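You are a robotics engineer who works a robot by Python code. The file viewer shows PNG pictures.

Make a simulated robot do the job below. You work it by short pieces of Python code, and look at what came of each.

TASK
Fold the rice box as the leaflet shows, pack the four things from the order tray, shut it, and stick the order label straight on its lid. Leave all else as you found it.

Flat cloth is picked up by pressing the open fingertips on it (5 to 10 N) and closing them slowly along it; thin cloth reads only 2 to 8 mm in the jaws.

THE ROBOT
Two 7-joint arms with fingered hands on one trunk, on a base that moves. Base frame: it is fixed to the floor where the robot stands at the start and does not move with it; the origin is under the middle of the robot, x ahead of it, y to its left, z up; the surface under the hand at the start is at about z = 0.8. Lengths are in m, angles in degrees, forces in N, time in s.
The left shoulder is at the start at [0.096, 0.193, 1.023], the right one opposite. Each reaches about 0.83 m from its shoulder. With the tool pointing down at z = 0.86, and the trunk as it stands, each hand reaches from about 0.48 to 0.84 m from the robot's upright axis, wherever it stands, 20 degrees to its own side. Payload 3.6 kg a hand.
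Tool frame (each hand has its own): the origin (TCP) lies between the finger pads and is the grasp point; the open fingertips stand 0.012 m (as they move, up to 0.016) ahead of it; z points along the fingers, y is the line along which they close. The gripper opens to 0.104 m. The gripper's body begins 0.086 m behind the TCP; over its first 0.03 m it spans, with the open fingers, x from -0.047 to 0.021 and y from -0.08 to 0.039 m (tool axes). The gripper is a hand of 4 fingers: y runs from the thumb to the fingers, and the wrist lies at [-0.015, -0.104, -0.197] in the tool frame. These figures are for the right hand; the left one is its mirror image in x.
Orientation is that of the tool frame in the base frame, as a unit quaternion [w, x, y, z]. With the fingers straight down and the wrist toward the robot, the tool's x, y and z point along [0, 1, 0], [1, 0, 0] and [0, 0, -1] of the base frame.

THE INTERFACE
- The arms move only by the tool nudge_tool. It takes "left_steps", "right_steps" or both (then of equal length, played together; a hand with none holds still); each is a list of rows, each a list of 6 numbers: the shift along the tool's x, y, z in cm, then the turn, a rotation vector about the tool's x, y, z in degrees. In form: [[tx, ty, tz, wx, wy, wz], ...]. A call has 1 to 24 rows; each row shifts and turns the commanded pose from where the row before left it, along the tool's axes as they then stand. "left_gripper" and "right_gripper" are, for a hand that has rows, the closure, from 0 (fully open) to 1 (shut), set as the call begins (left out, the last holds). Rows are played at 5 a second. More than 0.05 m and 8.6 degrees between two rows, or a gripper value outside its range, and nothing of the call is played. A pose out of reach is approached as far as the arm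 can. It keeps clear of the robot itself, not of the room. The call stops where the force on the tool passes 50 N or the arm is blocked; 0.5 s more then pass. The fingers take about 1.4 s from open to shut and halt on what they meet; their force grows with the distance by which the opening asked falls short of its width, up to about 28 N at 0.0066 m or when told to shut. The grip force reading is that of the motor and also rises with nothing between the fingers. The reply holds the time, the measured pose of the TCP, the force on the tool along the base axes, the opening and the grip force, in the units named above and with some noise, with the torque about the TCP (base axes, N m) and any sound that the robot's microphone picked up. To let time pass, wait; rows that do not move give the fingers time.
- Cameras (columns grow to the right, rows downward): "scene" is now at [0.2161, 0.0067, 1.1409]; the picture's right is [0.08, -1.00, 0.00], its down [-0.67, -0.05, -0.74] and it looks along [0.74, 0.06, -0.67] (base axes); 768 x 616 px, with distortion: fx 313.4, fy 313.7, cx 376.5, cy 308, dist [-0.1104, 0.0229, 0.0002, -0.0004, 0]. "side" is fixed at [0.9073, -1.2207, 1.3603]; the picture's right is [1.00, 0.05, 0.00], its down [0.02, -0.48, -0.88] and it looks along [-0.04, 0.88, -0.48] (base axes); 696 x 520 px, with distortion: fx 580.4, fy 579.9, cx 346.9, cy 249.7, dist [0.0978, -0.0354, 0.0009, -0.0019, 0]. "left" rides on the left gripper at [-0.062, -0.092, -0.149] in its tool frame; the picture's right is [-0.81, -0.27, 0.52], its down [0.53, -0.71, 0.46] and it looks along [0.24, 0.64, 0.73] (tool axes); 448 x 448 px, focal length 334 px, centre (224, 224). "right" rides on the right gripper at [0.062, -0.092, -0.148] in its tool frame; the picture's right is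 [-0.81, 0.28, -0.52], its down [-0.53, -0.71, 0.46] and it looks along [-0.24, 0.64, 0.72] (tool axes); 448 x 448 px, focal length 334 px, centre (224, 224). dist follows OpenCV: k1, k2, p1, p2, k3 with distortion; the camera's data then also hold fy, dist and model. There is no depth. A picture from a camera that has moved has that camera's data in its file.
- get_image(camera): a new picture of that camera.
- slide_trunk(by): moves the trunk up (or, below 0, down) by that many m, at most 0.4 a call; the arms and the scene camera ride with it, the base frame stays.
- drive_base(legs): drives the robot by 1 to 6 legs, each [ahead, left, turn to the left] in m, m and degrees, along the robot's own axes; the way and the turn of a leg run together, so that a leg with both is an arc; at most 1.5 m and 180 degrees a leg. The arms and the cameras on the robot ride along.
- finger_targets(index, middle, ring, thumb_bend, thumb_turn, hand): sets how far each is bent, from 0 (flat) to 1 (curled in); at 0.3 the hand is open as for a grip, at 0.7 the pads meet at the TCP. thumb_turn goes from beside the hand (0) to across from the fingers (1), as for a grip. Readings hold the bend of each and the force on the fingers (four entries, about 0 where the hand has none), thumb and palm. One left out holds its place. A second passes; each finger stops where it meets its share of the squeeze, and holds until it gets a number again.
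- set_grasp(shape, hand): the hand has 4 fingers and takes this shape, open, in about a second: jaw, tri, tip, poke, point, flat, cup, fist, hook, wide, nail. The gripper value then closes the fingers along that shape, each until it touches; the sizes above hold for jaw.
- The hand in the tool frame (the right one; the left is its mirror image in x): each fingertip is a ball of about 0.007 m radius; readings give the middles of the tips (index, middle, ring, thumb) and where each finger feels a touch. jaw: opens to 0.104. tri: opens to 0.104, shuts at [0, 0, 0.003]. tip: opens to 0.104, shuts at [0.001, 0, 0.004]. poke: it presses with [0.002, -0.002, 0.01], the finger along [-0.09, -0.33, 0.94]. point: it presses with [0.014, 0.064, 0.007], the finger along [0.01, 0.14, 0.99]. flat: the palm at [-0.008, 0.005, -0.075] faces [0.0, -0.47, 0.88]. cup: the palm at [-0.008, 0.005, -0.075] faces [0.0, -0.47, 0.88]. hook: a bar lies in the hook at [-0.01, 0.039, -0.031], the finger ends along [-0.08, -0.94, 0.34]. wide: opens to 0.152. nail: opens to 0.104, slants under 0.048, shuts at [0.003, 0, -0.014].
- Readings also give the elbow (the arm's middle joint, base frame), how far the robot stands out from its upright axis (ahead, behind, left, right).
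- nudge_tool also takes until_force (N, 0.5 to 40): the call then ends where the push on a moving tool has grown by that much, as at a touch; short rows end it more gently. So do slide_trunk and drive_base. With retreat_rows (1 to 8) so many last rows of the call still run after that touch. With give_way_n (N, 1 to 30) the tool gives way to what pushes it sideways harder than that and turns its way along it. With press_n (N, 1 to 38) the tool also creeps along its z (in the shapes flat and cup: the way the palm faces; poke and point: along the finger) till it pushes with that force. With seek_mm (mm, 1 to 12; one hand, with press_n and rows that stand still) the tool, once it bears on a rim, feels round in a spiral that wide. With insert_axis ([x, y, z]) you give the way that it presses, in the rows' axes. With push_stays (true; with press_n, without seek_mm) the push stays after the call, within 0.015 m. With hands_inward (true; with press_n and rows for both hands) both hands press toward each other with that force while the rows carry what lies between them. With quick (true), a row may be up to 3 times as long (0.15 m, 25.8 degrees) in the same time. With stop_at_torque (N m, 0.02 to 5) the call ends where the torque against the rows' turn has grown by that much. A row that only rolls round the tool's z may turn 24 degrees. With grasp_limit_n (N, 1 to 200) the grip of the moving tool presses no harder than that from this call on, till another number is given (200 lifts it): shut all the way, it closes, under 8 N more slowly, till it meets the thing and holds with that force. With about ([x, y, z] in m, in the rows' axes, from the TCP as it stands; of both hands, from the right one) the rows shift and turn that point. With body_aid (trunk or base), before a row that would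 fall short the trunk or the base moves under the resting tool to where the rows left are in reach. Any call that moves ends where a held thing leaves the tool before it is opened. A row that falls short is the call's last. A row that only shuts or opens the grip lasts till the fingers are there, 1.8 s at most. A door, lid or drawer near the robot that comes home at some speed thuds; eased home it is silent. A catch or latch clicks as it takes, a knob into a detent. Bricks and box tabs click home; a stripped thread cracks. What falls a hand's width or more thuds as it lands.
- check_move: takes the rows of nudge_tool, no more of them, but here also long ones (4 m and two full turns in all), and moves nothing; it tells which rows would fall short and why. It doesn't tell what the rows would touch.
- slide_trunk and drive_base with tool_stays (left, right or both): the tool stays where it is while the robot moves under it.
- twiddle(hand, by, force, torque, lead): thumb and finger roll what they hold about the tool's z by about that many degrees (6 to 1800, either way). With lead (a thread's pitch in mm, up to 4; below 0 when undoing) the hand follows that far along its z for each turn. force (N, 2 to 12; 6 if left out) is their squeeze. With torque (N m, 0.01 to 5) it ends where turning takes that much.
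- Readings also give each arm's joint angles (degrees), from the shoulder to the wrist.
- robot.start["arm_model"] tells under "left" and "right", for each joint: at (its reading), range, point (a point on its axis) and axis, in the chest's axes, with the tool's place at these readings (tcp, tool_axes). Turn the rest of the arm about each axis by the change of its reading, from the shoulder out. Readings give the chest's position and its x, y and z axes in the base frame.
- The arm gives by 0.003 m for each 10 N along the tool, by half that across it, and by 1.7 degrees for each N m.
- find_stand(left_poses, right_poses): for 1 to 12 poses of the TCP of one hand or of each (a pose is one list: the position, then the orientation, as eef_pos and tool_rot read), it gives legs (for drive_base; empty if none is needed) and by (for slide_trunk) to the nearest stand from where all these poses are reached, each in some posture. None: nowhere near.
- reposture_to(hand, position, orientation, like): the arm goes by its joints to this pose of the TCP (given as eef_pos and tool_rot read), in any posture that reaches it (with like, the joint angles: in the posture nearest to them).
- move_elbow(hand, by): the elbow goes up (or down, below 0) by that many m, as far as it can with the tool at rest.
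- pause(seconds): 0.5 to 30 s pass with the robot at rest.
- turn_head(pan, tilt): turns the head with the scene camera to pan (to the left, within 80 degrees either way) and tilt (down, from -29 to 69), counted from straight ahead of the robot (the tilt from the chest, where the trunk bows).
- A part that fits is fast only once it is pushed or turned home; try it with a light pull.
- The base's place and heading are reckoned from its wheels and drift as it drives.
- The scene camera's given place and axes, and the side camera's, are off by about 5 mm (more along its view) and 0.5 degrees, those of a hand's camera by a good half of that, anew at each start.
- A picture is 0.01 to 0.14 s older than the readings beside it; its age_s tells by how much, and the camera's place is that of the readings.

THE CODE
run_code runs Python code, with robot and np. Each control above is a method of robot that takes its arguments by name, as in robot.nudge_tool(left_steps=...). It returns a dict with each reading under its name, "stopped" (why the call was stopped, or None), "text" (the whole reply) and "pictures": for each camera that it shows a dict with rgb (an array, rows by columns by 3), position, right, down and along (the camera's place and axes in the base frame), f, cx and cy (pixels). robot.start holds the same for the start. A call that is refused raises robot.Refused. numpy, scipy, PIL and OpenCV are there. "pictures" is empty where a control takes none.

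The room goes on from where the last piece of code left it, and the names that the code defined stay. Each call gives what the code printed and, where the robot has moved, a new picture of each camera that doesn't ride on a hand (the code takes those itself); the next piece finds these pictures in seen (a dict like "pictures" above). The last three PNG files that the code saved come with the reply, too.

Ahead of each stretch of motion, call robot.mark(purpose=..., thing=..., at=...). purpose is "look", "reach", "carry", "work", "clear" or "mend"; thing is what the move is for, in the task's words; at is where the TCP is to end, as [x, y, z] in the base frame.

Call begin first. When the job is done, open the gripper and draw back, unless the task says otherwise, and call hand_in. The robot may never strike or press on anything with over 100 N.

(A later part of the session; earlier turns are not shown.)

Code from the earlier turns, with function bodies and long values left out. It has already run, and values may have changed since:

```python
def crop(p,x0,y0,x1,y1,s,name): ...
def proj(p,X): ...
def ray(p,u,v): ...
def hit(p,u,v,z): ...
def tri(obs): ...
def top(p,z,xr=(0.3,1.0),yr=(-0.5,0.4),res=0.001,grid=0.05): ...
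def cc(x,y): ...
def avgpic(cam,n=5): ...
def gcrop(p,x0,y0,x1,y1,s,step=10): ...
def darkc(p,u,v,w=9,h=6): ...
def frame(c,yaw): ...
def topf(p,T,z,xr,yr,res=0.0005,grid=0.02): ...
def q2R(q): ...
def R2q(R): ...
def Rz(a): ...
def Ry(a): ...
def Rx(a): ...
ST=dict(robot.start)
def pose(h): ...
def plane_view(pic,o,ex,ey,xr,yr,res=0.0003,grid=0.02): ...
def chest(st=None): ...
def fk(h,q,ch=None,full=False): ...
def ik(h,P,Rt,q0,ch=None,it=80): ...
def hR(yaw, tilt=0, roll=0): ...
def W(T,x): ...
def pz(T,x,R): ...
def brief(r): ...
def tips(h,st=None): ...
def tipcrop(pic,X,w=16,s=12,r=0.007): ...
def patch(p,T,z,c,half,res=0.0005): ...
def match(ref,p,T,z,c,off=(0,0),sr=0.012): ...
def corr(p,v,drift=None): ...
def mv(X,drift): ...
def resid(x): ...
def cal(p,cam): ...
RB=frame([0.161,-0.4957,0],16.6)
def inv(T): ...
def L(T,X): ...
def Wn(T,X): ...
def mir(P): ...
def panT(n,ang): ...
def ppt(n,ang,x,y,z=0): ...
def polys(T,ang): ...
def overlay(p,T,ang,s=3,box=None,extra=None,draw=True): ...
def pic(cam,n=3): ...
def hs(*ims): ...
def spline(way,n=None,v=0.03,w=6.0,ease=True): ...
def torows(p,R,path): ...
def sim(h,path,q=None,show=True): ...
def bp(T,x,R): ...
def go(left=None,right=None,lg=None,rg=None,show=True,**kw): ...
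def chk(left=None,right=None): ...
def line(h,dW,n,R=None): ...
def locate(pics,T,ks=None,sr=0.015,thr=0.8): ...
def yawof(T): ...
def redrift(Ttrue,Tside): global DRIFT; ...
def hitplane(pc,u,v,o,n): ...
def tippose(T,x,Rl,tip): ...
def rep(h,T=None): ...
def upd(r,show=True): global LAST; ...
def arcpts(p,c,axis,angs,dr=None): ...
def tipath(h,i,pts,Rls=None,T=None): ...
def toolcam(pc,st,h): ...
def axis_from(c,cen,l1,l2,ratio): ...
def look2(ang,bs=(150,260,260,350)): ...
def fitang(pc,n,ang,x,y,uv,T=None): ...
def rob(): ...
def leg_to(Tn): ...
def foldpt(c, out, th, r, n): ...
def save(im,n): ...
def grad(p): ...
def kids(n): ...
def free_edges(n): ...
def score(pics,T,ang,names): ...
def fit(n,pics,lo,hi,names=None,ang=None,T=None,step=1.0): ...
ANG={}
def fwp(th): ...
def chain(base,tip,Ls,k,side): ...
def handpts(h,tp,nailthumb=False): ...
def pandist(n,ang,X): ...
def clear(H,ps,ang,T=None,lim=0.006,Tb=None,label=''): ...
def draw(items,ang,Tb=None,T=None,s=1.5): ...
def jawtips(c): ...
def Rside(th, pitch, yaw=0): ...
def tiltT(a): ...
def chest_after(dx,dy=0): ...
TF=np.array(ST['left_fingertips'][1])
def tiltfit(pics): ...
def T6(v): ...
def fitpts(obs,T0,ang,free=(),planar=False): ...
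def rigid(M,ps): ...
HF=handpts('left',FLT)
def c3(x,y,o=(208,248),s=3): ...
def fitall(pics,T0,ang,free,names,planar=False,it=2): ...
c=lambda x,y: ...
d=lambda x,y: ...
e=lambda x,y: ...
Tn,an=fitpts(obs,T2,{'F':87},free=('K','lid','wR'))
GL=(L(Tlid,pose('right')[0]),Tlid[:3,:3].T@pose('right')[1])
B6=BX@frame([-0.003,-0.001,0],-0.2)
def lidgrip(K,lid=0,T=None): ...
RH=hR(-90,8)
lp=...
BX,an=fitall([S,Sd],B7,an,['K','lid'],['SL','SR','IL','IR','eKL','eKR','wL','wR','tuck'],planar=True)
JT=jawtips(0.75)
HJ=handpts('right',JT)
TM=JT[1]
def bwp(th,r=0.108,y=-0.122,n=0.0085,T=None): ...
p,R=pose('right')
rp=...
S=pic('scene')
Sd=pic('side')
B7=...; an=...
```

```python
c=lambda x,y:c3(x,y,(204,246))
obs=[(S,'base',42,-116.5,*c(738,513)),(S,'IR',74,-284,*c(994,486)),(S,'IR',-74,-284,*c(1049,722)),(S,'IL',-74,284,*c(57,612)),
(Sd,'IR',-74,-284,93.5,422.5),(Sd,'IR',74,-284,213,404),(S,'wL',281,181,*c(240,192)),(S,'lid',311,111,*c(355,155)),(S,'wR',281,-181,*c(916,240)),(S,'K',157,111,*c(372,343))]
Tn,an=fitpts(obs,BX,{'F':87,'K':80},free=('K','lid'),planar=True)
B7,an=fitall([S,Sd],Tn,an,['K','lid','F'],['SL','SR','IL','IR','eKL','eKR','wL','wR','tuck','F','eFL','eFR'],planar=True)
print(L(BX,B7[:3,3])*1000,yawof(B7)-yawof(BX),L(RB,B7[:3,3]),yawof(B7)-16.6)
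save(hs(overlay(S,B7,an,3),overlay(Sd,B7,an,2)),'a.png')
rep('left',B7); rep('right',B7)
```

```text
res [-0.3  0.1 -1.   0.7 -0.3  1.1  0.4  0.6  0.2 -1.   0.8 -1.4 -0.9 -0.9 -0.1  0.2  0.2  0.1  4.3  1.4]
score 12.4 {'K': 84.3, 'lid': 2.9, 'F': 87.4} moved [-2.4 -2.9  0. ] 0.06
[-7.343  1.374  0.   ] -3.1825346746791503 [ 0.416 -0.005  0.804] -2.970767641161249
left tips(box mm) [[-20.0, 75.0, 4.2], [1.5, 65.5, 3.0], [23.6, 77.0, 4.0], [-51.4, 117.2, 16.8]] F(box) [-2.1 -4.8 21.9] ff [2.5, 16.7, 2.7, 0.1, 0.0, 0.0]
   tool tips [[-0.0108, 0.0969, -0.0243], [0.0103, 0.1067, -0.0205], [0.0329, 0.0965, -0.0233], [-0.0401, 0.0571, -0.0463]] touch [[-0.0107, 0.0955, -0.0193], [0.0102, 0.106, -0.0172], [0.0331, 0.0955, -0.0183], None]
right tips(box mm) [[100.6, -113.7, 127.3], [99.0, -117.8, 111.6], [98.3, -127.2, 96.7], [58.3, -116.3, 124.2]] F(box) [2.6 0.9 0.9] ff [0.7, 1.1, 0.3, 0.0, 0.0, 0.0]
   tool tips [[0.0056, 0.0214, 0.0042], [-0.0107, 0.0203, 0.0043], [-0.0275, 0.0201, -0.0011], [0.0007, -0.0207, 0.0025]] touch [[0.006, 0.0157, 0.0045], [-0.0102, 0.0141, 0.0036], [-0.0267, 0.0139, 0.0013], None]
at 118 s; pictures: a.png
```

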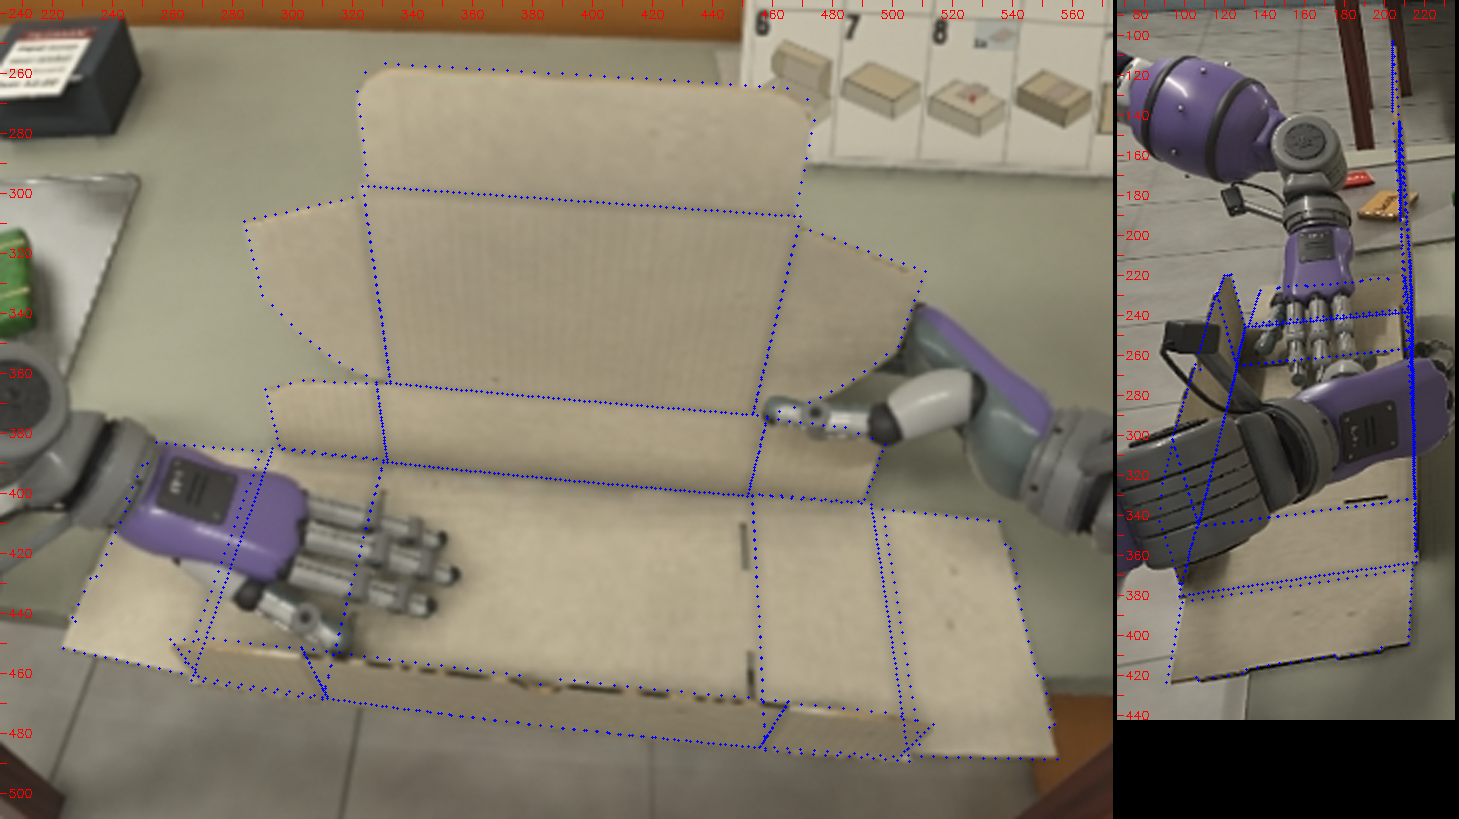

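```python
BX=B7; ANG.update(an); XE=-0.042
r=go(left=line('left',BX[:3,:3]@np.array([0.0005,-0.003,-0.003]),2),show=False); rep('left')
rp=[bwp(t) for t in [88,95,102,109,115]]
r=go(right=rp,show=False); rep('left'); rep('right')
S=pic('scene'); Sd=pic('side')
NM=['SL','SR','IL','IR','eKL','eKR','wL','wR','tuck','F','eFL','eFR']
B7,an=fitall([S,Sd],BX,{**ANG,'K':113},['K','lid'],NM,planar=True)
save(hs(overlay(S,B7,an,3),overlay(Sd,B7,an,2)),'a.png')
```

```text
left tips(box mm) [[-19.1, 74.5, 4.5], [3.4, 65.3, 3.5], [24.5, 76.3, 4.5], [-49.5, 116.3, 17.2]] F(box) [-2.6  1.8 24.9] ff [5.3, 17.2, 2.9, 0.1, 0.0, 0.0]
   tool tips [[-0.0118, 0.0961, -0.0238], [0.0103, 0.1057, -0.0201], [0.0318, 0.096, -0.023], [-0.0401, 0.0571, -0.0463]] touch [[-0.0124, 0.0952, -0.018], [0.0096, 0.1057, -0.0163], [0.0318, 0.095, -0.0173], None]
left tips(box mm) [[-20.0, 74.7, 5.4], [2.3, 64.5, 2.6], [25.8, 74.4, 7.9], [-50.3, 116.7, 15.8]] F(box) [-3.5  0.  23.4] ff [1.3, 22.1, 0.0, 0.1, 0.0, 0.0]
   tool tips [[-0.0119, 0.0969, -0.0259], [0.0098, 0.107, -0.0203], [0.0339, 0.0994, -0.0269], [-0.0401, 0.0571, -0.0463]] touch [[-0.0116, 0.0961, -0.0196], [0.0102, 0.107, -0.0168], None, None]
right tips(box mm) [[36.9, -117.1, 114.4], [39.6, -123.1, 98.3], [45.8, -130.6, 84.2], [-1.9, -122.0, 100.1]] F(box) [2.6 1.1 0.1] ff [0.0, 0.4, 1.8, 0.0, 0.0, 0.0]
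   tool tips [[0.0061, 0.0206, 0.0034], [-0.0113, 0.0191, 0.0028], [-0.028, 0.0214, 0.0002], [0.0007, -0.0207, 0.0025]] touch [None, [-0.0125, 0.013, 0.0057], [-0.0277, 0.0162, 0.0008], None]
score 12.6 {'K': 114.8, 'lid': 4.4} moved [-0.6  0.   0. ] 0.21
at 120 s; pictures: scene, side, a.png
```

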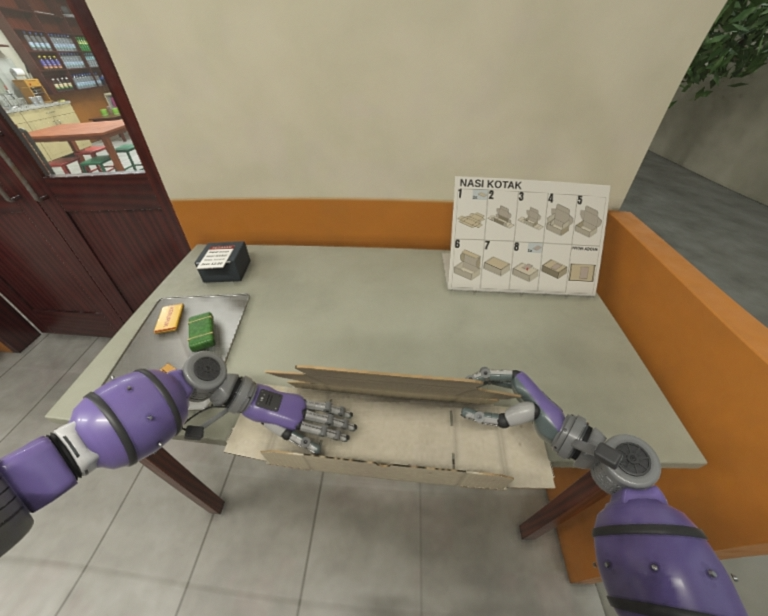

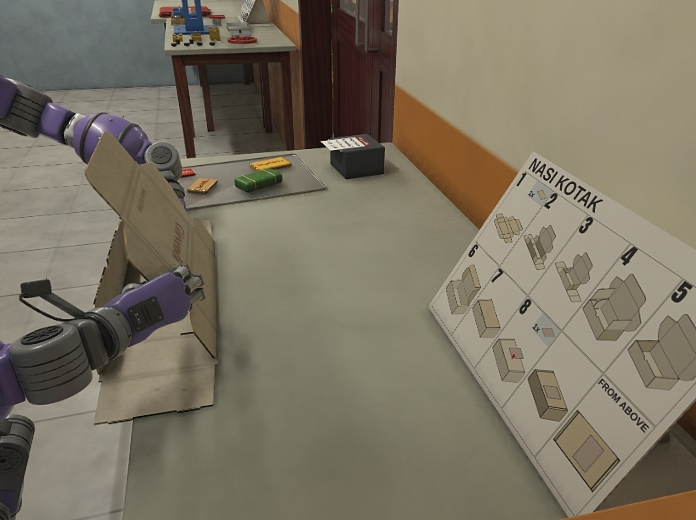

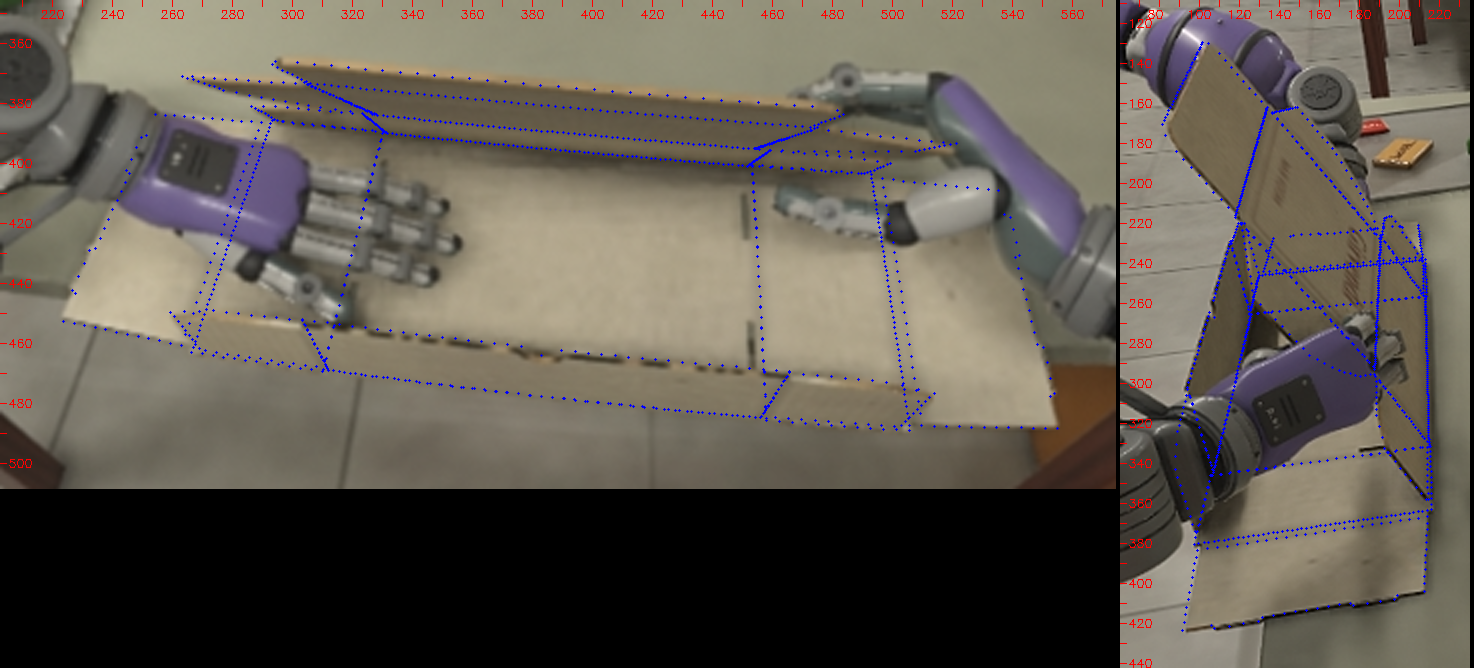

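```python
BX=B7
HF=handpts('left',ST['left_fingertips'])
for K in (125,130,135): clear(HF,pose('left'),{**ANG,'K':K,'lid':4},label=str(K))
clear(HJ,bwp(136),{**ANG,'K':135,'lid':4})
r=go(right=[bwp(t) for t in [121,127,132,136]],right_from=bwp(115,T=BX),show=False); rep('left'); rep('right')
S=pic('scene'); Sd=pic('side')
B7,an=fitall([S,Sd],BX,{**ANG,'K':134,'lid':4},['K','lid'],NM,planar=True)
save(hs(overlay(S,B7,an,3),overlay(Sd,B7,an,3)),'a.png')
```

```text
125 midD-base:-4 idxD-base:-2 midD-table:-1 ringD-base:1 idxD-table:1 midM-base:3 ringD-table:4 thP-SL:5 thD-SL:6
130 midD-base:-4 idxD-base:-2 midD-table:-1 palm-eKL:0 ringD-base:1 idxD-table:1 midM-base:3 ringD-table:4 thP-SL:5
135 palm-eKL:-6 midD-base:-4 idxD-base:-2 midD-table:-1 ringP-eKL:0 ringD-base:1 idxD-table:1 midM-base:3 ringD-table:4
 ringD-wR:-5 midD-wR:-2 idxD-wR:3 midD-lid:4 idxD-lid:4
left tips(box mm) [[-20.7, 74.9, 4.4], [2.8, 64.6, 2.6], [25.4, 74.9, 5.6], [-49.4, 117.1, 15.8]] F(box) [-4.5  2.1 23.6] ff [2.4, 20.0, 1.4, 0.0, 0.0, 0.4]
   tool tips [[-0.0132, 0.0966, -0.025], [0.0098, 0.107, -0.0203], [0.0329, 0.0984, -0.0248], [-0.0401, 0.0571, -0.0463]] touch [[-0.0122, 0.0967, -0.0198], [0.0095, 0.1068, -0.0172], [0.0331, 0.0968, -0.0183], None]
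right tips(box mm) [[-1.1, -116.2, 92.3], [6.8, -122.2, 78.0], [16.2, -130.6, 65.7], [-34.7, -125.9, 69.6]] F(box) [2.7 0.2 1.1] ff [0.2, 0.0, 3.3, 0.1, 0.0, 0.1]
   tool tips [[0.0061, 0.0206, 0.0034], [-0.0113, 0.0201, 0.0031], [-0.0285, 0.0214, -0.0002], [0.0007, -0.0207, 0.0025]] touch [None, None, [-0.0301, 0.017, 0.0032], None]
score 10.0 {'K': 137.7, 'lid': 1.1} moved [ 1.  -0.9  0. ] -0.12
at 121 s; pictures: scene, side, a.png
```

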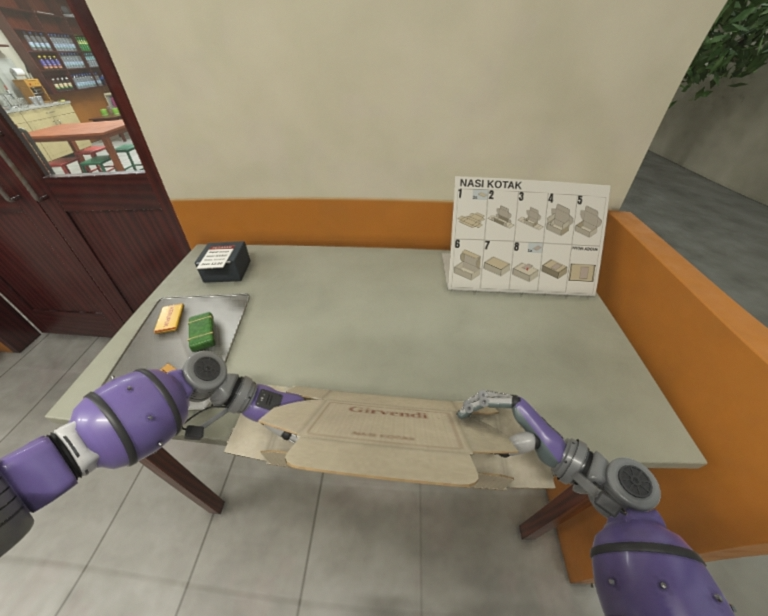

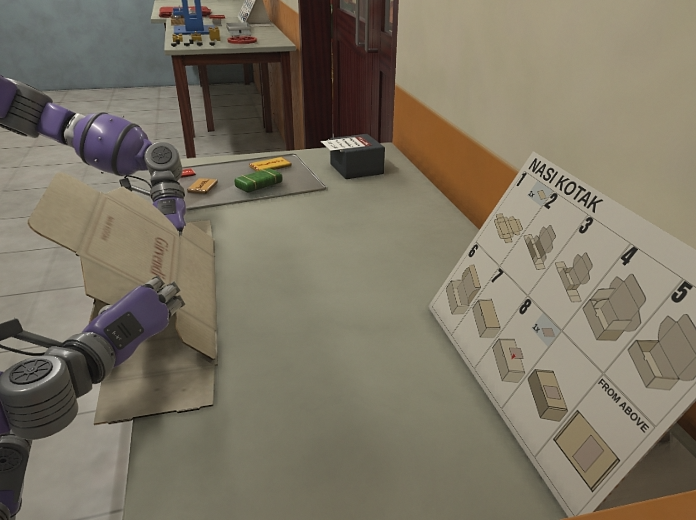

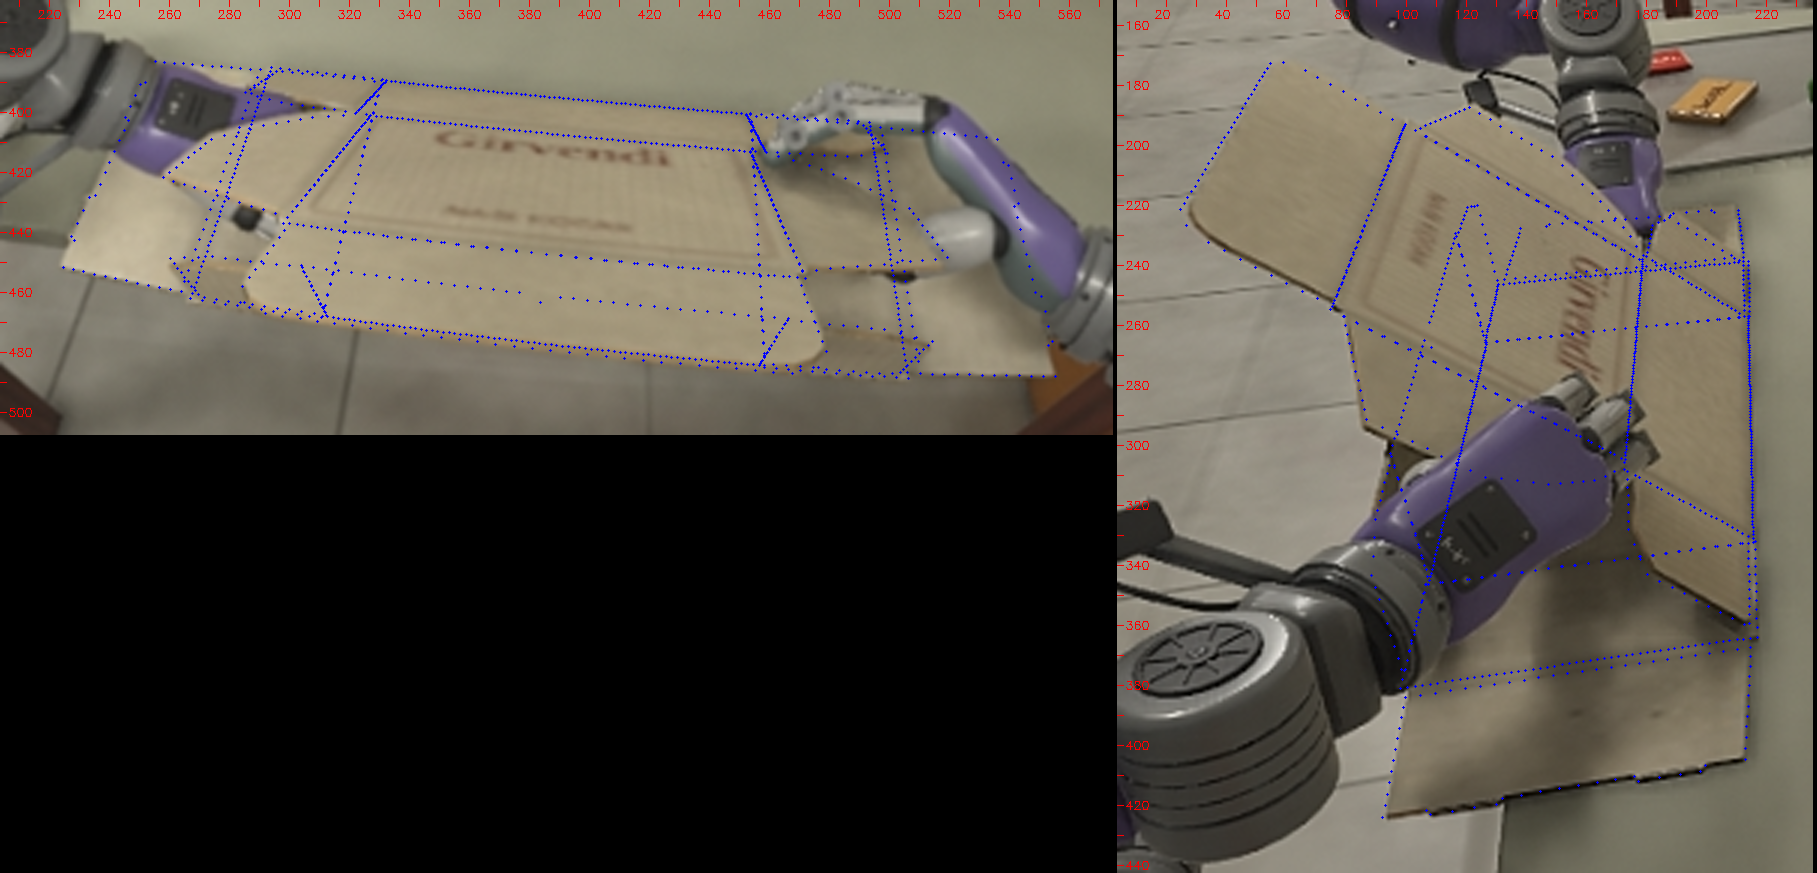

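```python
robot.mark(purpose='clear',thing='back wall of the rice box',at=bwp(85)[0].tolist())
r=go(right=[bwp(t) for t in [132,125,117,109,101,93,87,85]],right_from=bwp(136),show=False); rep('left'); rep('right')
S=pic('scene'); Sd=pic('side')
B7,an=fitall([S,Sd],BX,{**ANG,'K':90,'lid':3},['K','lid'],NM,planar=True)
save(hs(overlay(S,B7,an,3),overlay(Sd,B7,an,3)),'a.png')
```

```text
left tips(box mm) [[-20.0, 73.6, 4.5], [4.4, 63.3, 3.5], [24.8, 73.5, 4.8], [-49.4, 115.5, 16.6]] F(box) [-3.6 -0.  24.8] ff [2.6, 20.0, 2.5, 0.0, 0.0, 0.0]
   tool tips [[-0.0125, 0.096, -0.0242], [0.0114, 0.1066, -0.0201], [0.0322, 0.0975, -0.023], [-0.0401, 0.0571, -0.0463]] touch [[-0.0121, 0.0949, -0.0187], [0.01, 0.1049, -0.016], [0.0321, 0.0951, -0.0184], None]
right tips(box mm) [[99.3, -118.9, 120.0], [96.2, -123.2, 103.4], [94.2, -130.0, 88.5], [57.6, -117.3, 120.3]] F(box) [-0.1 -0.8 -0.6] ff [0.1, 0.0, 0.0, 0.0, 0.1, 0.0]
   tool tips [[0.0061, 0.0206, 0.0034], [-0.0113, 0.0201, 0.0031], [-0.0275, 0.0206, 0.0], [0.0007, -0.0207, 0.0025]] touch None
score 12.2 {'K': 90.2, 'lid': 1.7} moved [0.6 0.5 0. ] -0.27
at 124 s; pictures: scene, side, a.png
```

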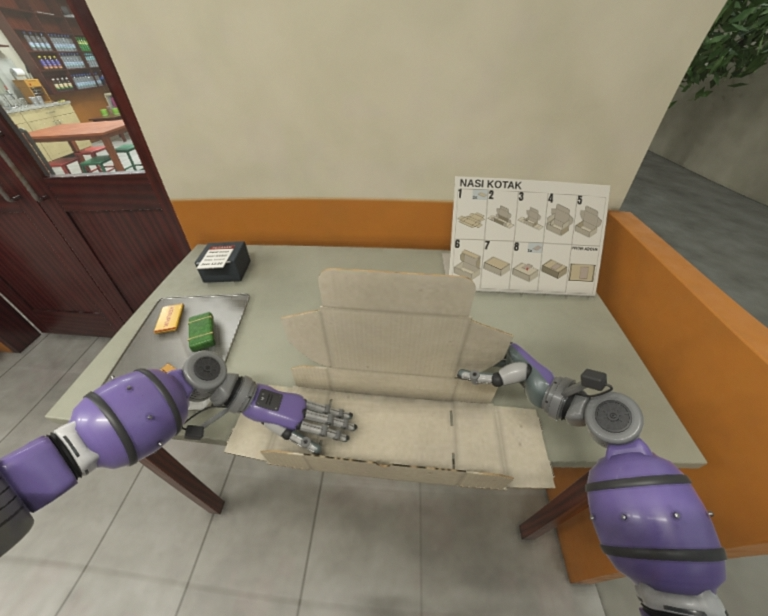

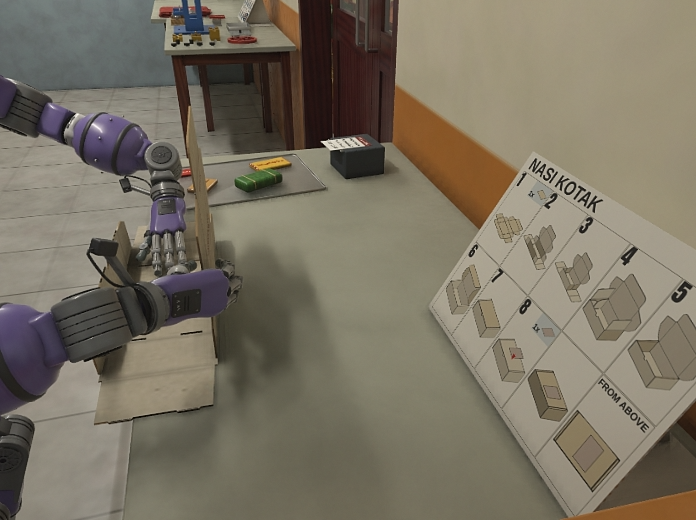

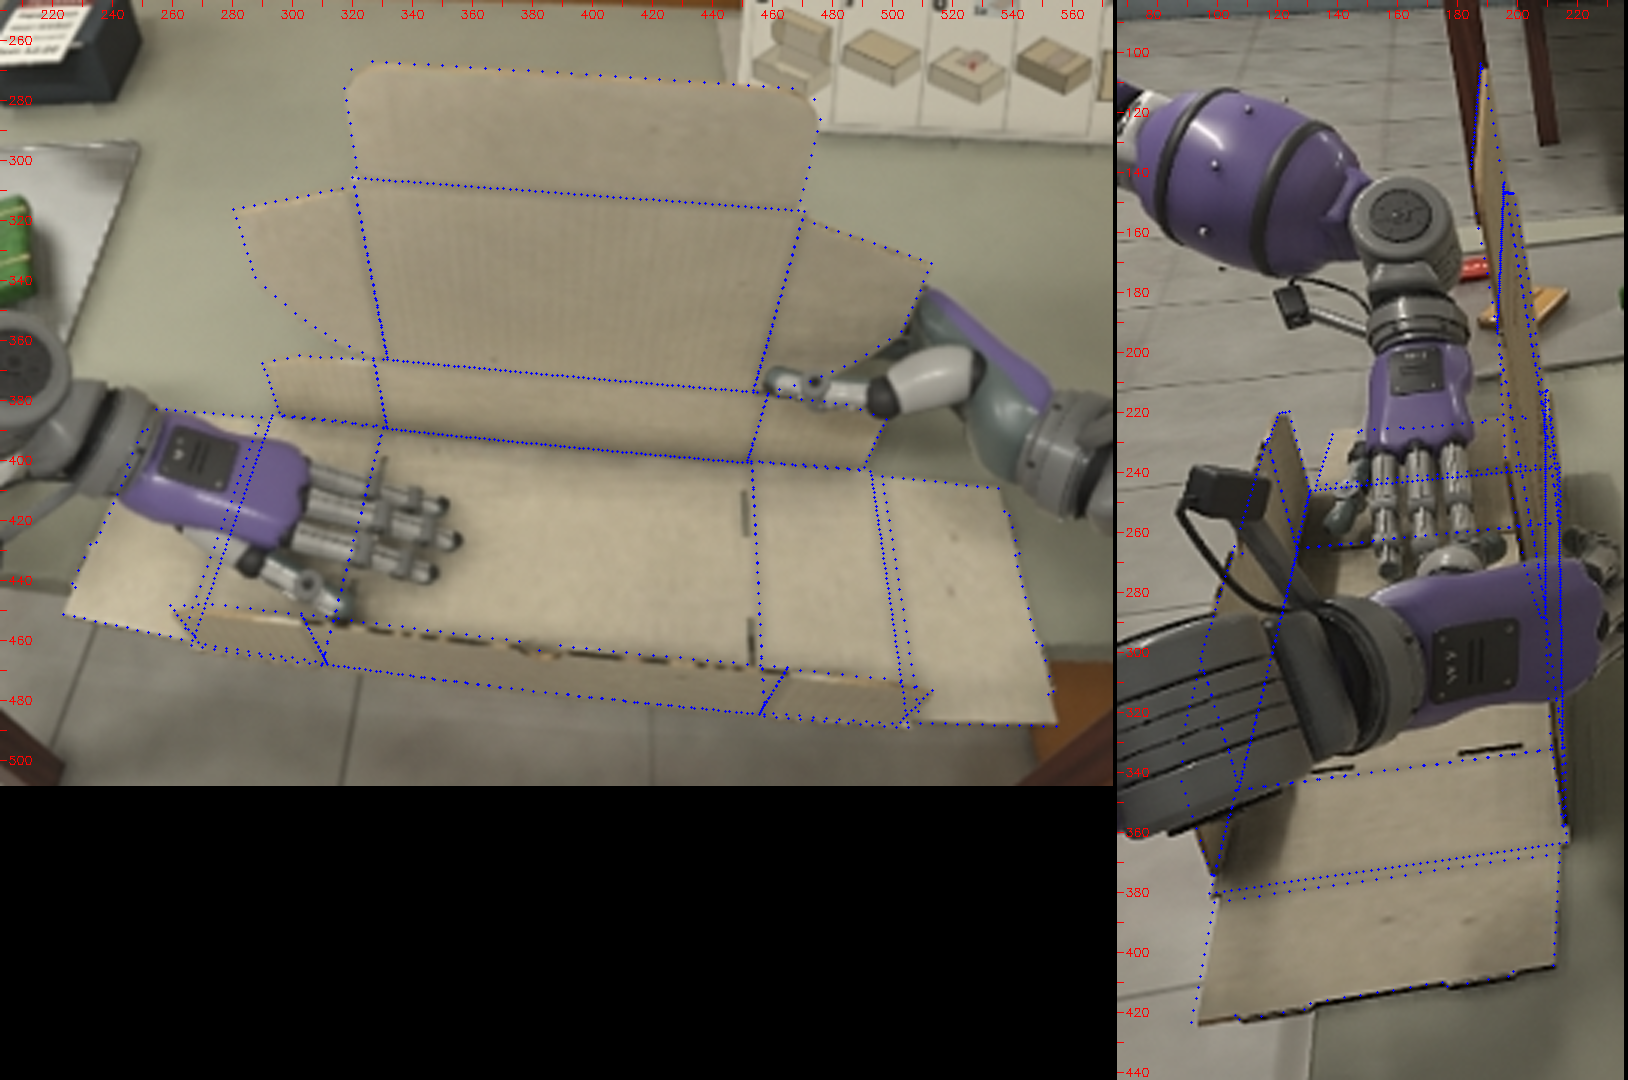

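```python
BX=B7; ANG.update(an)
CE=0.38; JE=jawtips(CE); HE=handpts('right',JE)
def mirp(ps_local):
    p,R=ps_local; M=np.diag([1,-1,1.]); return (M@p,M@R@np.diag([-1,1,1.]))
def lp_(x,Rl,tip): return (np.asarray(x,float)-Rl@np.asarray(tip),Rl)
def toW(ps,T=None):
    T=BX if T is None else T; return (W(T,ps[0]),T[:3,:3]@ps[1])
def earpt(sx,phi,r,n,z):
    a=np.radians(phi); return np.array([sx*(0.079-r*np.sin(a)+n*np.cos(a)),-0.120-r*np.cos(a)-n*np.sin(a),z])
def earK(phi,r=0.058,n=0.0085,z=0.055): return lp_(earpt(1,phi,r,n,z),Rside(90,30,np.interp(phi,[0,60,130],[0,-5,-10])),JE[0])
def earF(phi,r=0.058,n=0.0095,z=0.048): return lp_(earpt(-1,phi,r,n,z),Rside(90,30,np.interp(phi,[0,50,130],[15,25,40])),JE[3])
for phi in [0,30,60,90,110,130]: clear(HE,toW(earK(phi)),{**ANG,'eKR':phi},label='K%d'%phi)
for phi in [0,30,60,90,110,130]: clear(HE,toW(earF(phi)),{**ANG,'eKR':86,'eFR':phi},label='F%d'%phi)
p,R=pose('right')
pre=spline([(p,R),(p+BX[:3,:3]@np.array([0.002,-0.075,-0.005]),R),toW(earK(0,0.092,0.016)),toW(earK(0,0.06,0.014))],n=10)
arc=[toW(earK(t)) for t in np.linspace(8,130,10)]
for ps in pre: clear(HE,ps,ANG)
q=sim('right',pre+arc); chk(right=pre+arc)
back=spline([arc[-1],toW(earK(100,0.06,0.012)),toW(earK(80,0.062,0.02)),toW(lp_([-0.04,-0.21,0.05],Rside(90,30,8),JE[3])),toW(earF(0,0.093,0.018)),toW(earF(0,0.06,0.016))],n=13)
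for ps in back: clear(HE,ps,{**ANG,'eKR':86})
arcF=[toW(earF(t)) for t in np.linspace(8,130,10)]
sim('right',back+arcF,q)
```

```text
K0 midD-eKR:-1 idxD-eKR:-1 ringD-eKR:0
K30 idxD-eKR:-1 midD-eKR:3
K60 idxD-eKR:-1 midD-eKR:6
K90 idxD-eKR:-2
K110 idxD-eKR:-2 idxM-eKR:4 midD-eKR:5
K130 idxD-eKR:-2 idxM-eKR:-2 midD-eKR:4 midM-eKR:5
F0 thD-eFR:-4 thP-eFR:4
F30 thD-eFR:-3
F60 thD-eFR:-3
F90 thD-eFR:-2
F110 thD-eFR:-1 thP-eFR:2
F130 thP-eFR:-5 thD-eFR:-4 thenar-eFR:3 idxD-eKR:5
 
 
 
 
 
 
 
 
 idxD-eKR:5
 midD-eKR:4 idxD-eKR:4 ringD-eKR:6
right worst 0.0 max step 6 end [ 15.  24.  -5. 108.  78. -53.   9.]
every row is in reach
right fingertips at the last pose, as now bent (base frame): [[0.593, -0.467, 0.859], [0.596, -0.475, 0.844], [0.602, -0.485, 0.831], [0.557, -0.487, 0.854]]
 idxM-eKR:-9 ringD-eKR:-8 midM-eKR:-8 midD-eKR:-8 ringM-eKR:-0 idxD-eKR:1 idxP-eKR:4
 idxD-eKR:-8 midD-eKR:-7 idxM-eKR:-7 ringD-eKR:1 midM-eKR:2
 idxD-eKR:-2 midD-eKR:5
 
 
 
 
 
 
 
 
 
 thD-eFR:3
right worst 0.0 max step 7 end [ -6. -10.  -1. 125.  12. -31.  48.]
at 124 s; pictures: scene, side
```

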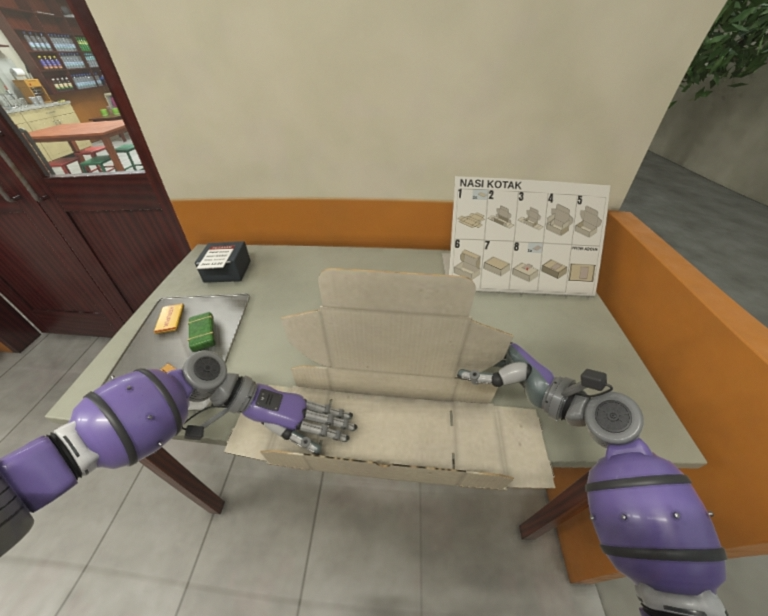

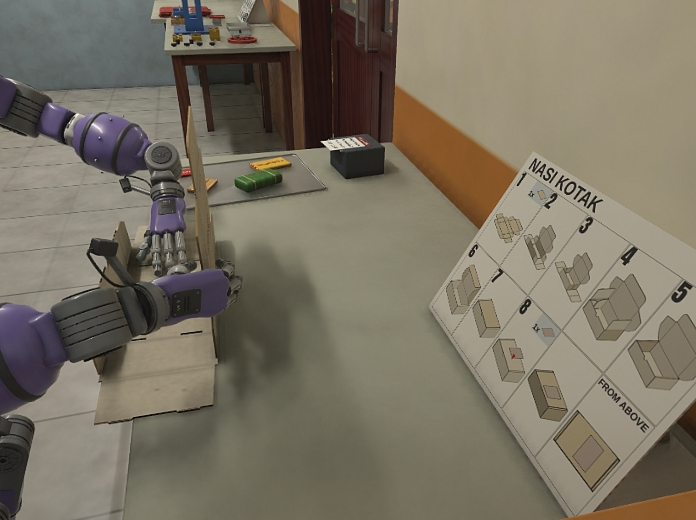

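```python
def earK(phi,r=0.058,n=0.0085,z=0.055): return lp_(earpt(1,phi,r,n,z),Rside(90,30,np.interp(phi,[0,60,130],[0,0,10])),JE[0])
def earF(phi,r=0.058,n=0.0095,z=0.048): return lp_(earpt(-1,phi,r,n,z),Rside(90,30,np.interp(phi,[0,50,130],[8,20,18])),JE[3])
for phi in [0,60,110,130]: clear(HE,toW(earK(phi)),{**ANG,'eKR':phi},label='K%d'%phi); clear(HE,toW(earF(phi)),{**ANG,'eKR':86,'eFR':phi},label='F%d'%phi)
p,R=pose('right')
pre=spline([(p,R),(p+BX[:3,:3]@np.array([-0.004,-0.075,-0.005]),R),toW(earK(0,0.094,0.017)),toW(earK(0,0.06,0.015))],n=10)
arc=[toW(earK(t)) for t in np.linspace(8,131,10)]
robot.mark(purpose='work',thing='rear right ear of the rice box',at=arc[-1][0].tolist())
r=go(right=pre+arc,rg=CE); rep('right'); rep('left')
S=pic('scene'); Sd=pic('side'); Rr=pic('right')
an=dict(ANG); fit('eKR',[S,Rr],100,150,ang=an)
save(hs(overlay(S,BX,an,3),overlay(Rr,BX,an,2,(0,0,448,448))),'a.png')
```

```text
K0 midD-eKR:-1 idxD-eKR:-1 ringD-eKR:0
F0 thD-eFR:-4 thP-eFR:2
K60 idxD-eKR:-1 midD-eKR:5
F60 thD-eFR:-3
K110 idxD-eKR:-2 thenar-eFR:5 thP-eFR:5 thP-F:6
F110 idxD-eKR:-1 thD-eFR:-1
K130 idxD-eKR:-2 palm-eFR:4 idxM-eKR:4 midD-eKR:5
F130 midD-eKR:-9 idxD-eKR:-7 idxM-eKR:-6 ringD-eKR:-3 thD-eFR:-0 thP-eFR:2 midM-eKR:2
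t=128.8 stopped: None | right joints allow a turn about the tool's z of: [30.0, -20.0]
  left [ 0.513 -0.226  0.763] F [-3.2, -0.6, 24.5] open 0.0 ff [3.5, 20.8, 0.0, 0.1, 0.0, 0.0] q [49, 50, -49, 83, 109, -60, -90]
  right [ 0.573 -0.467  0.856] F [-0.7, 0.2, 0.0] open 0.0644 ff [0.9, 0.0, 0.1, 0.0, 0.0, 0.1] q [4, 12, -3, 120, 50, -43, 28]
right tips(box mm) [[30.3, -86.8, 54.5], [28.8, -95.1, 39.9], [28.3, -105.7, 27.0], [-47.3, -76.7, 51.3]] F(box) [-0.6  0.4  0. ] ff [0.9, 0.0, 0.1, 0.0, 0.0, 0.1]
   tool tips [[0.0053, 0.0386, 0.0038], [-0.0115, 0.0386, 0.0038], [-0.028, 0.04, 0.0012], [0.0005, -0.0396, 0.0025]] touch [[0.0099, 0.04, 0.0118], None, None, None]
left tips(box mm) [[-20.5, 73.2, 3.8], [3.3, 61.7, 2.8], [24.7, 73.8, 5.8], [-50.3, 114.7, 16.1]] F(box) [-3.3  0.2 24.5] ff [3.5, 20.8, 0.0, 0.1, 0.0, 0.0]
   tool tips [[-0.0125, 0.096, -0.0242], [0.0107, 0.1079, -0.02], [0.0327, 0.0977, -0.0249], [-0.0401, 0.0571, -0.0463]] touch [[-0.0128, 0.0951, -0.0188], [0.0111, 0.1054, -0.0171], None, None]
eKR 132.0 score 12.2 vs median 5.9
at 129 s; pictures: scene, side, a.png
```

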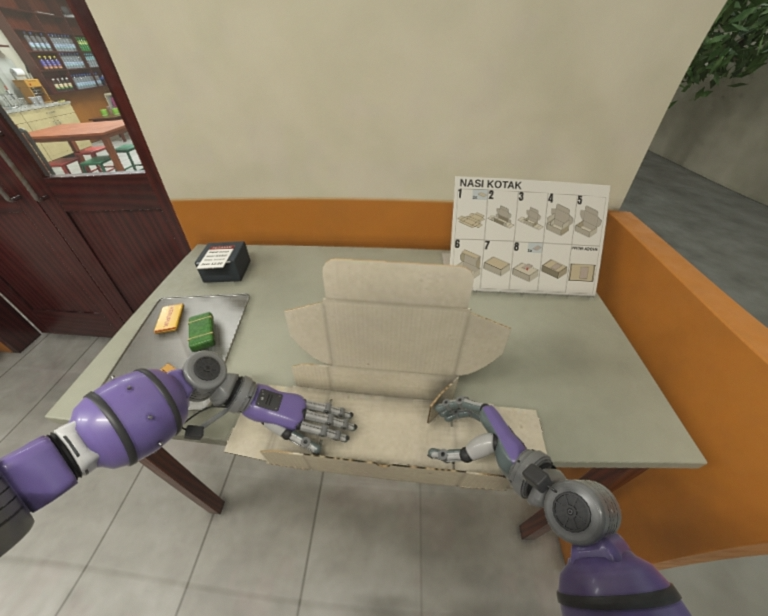

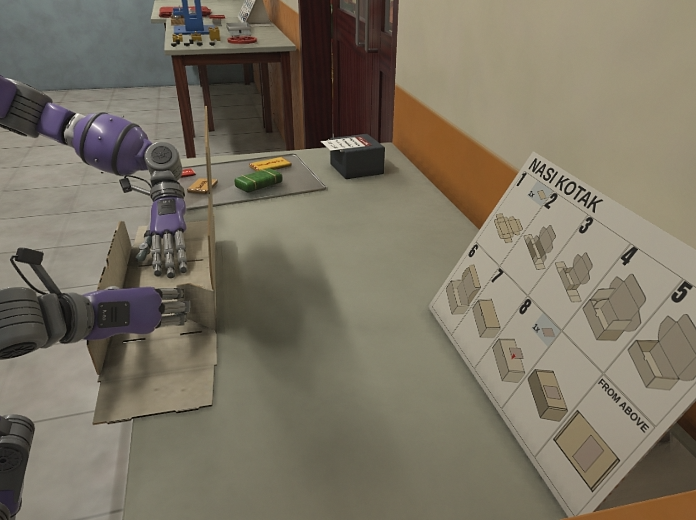

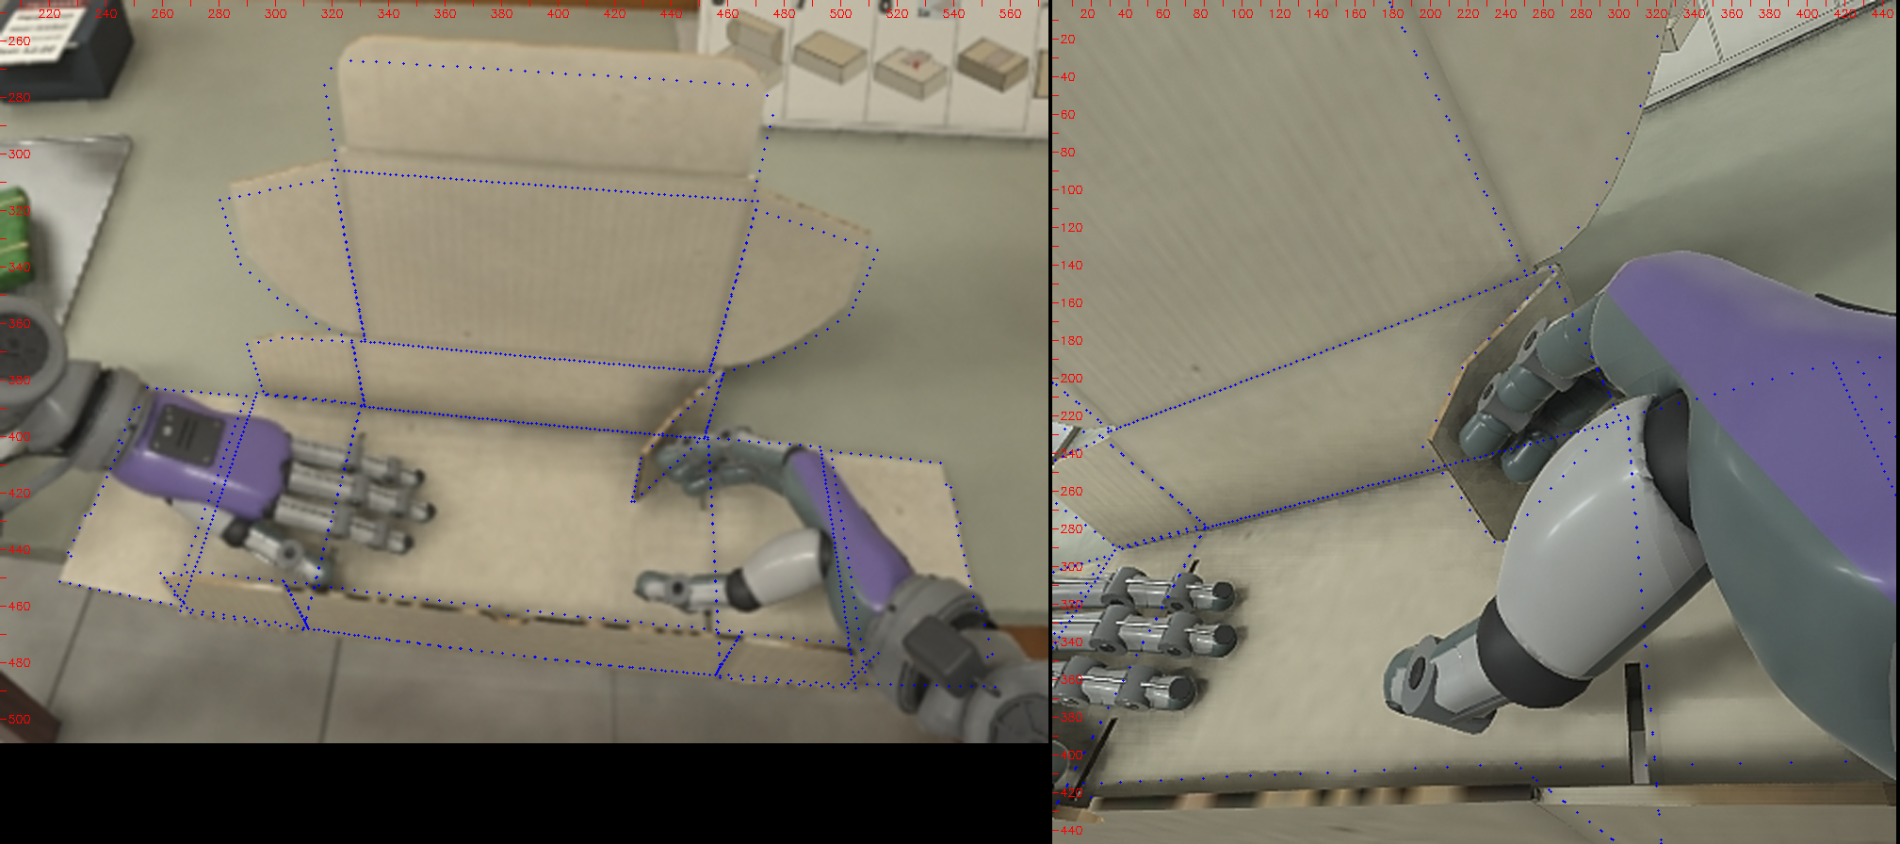

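```python
back=spline([pose('right'),toW(earK(100,0.06,0.012)),toW(earK(72,0.062,0.02)),toW(lp_([-0.045,-0.216,0.05],Rside(90,30,5),JE[3])),toW(earF(0,0.095,0.018)),toW(earF(0,0.06,0.018))],n=13)
for ps in back[3:]: clear(HE,ps,{**ANG,'eKR':86},lim=0.003)
robot.mark(purpose='reach',thing='front right ear of the rice box',at=back[-1][0].tolist())
r=go(right=back); rep('right')
S=pic('scene'); Sd=pic('side'); Rr=pic('right')
fit('K',[S,Sd],82,96,names=['tuck','wL','wR']); fit('eKR',[S,Rr],60,110); fit('F',[S,Rr],80,95)
save(hs(overlay(S,BX,ANG,3),overlay(Rr,BX,ANG,2,(0,0,448,448))),'a.png')
```

```text
t=132.1 stopped: None | right joints allow a turn about the tool's z of: [150.0, -180.0]
  left [ 0.513 -0.226  0.763] F [-3.3, -0.3, 23.5] open 0.0963 ff [2.9, 21.4, 0.2, 0.0, 0.0, 0.1] q [49, 50, -49, 83, 108, -60, -90]
  right [ 0.547 -0.578  0.853] F [-0.4, -0.7, 0.8] open 0.0652 ff [0.1, 0.0, 0.1, 0.1, 0.1, 0.0] q [-9, 26, 9, 120, 80, -39, 10]
right tips(box mm) [[-20.3, -187.6, 52.9], [-22.5, -195.6, 37.3], [-22.7, -206.2, 24.3], [-99.2, -179.7, 48.7]] F(box) [-0.6 -0.6  0.8] ff [0.1, 0.0, 0.1, 0.1, 0.1, 0.0]
   tool tips [[0.0061, 0.0396, 0.0032], [-0.0115, 0.0386, 0.0038], [-0.028, 0.04, 0.0012], [0.0005, -0.0396, 0.0025]] touch None
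K 84.0 score 12.7 vs median 4.9
eKR 86.0 score 12.2 vs median 7.4
F 86.0 score 8.6 vs median 5.8
at 132 s; pictures: scene, side, a.png
```

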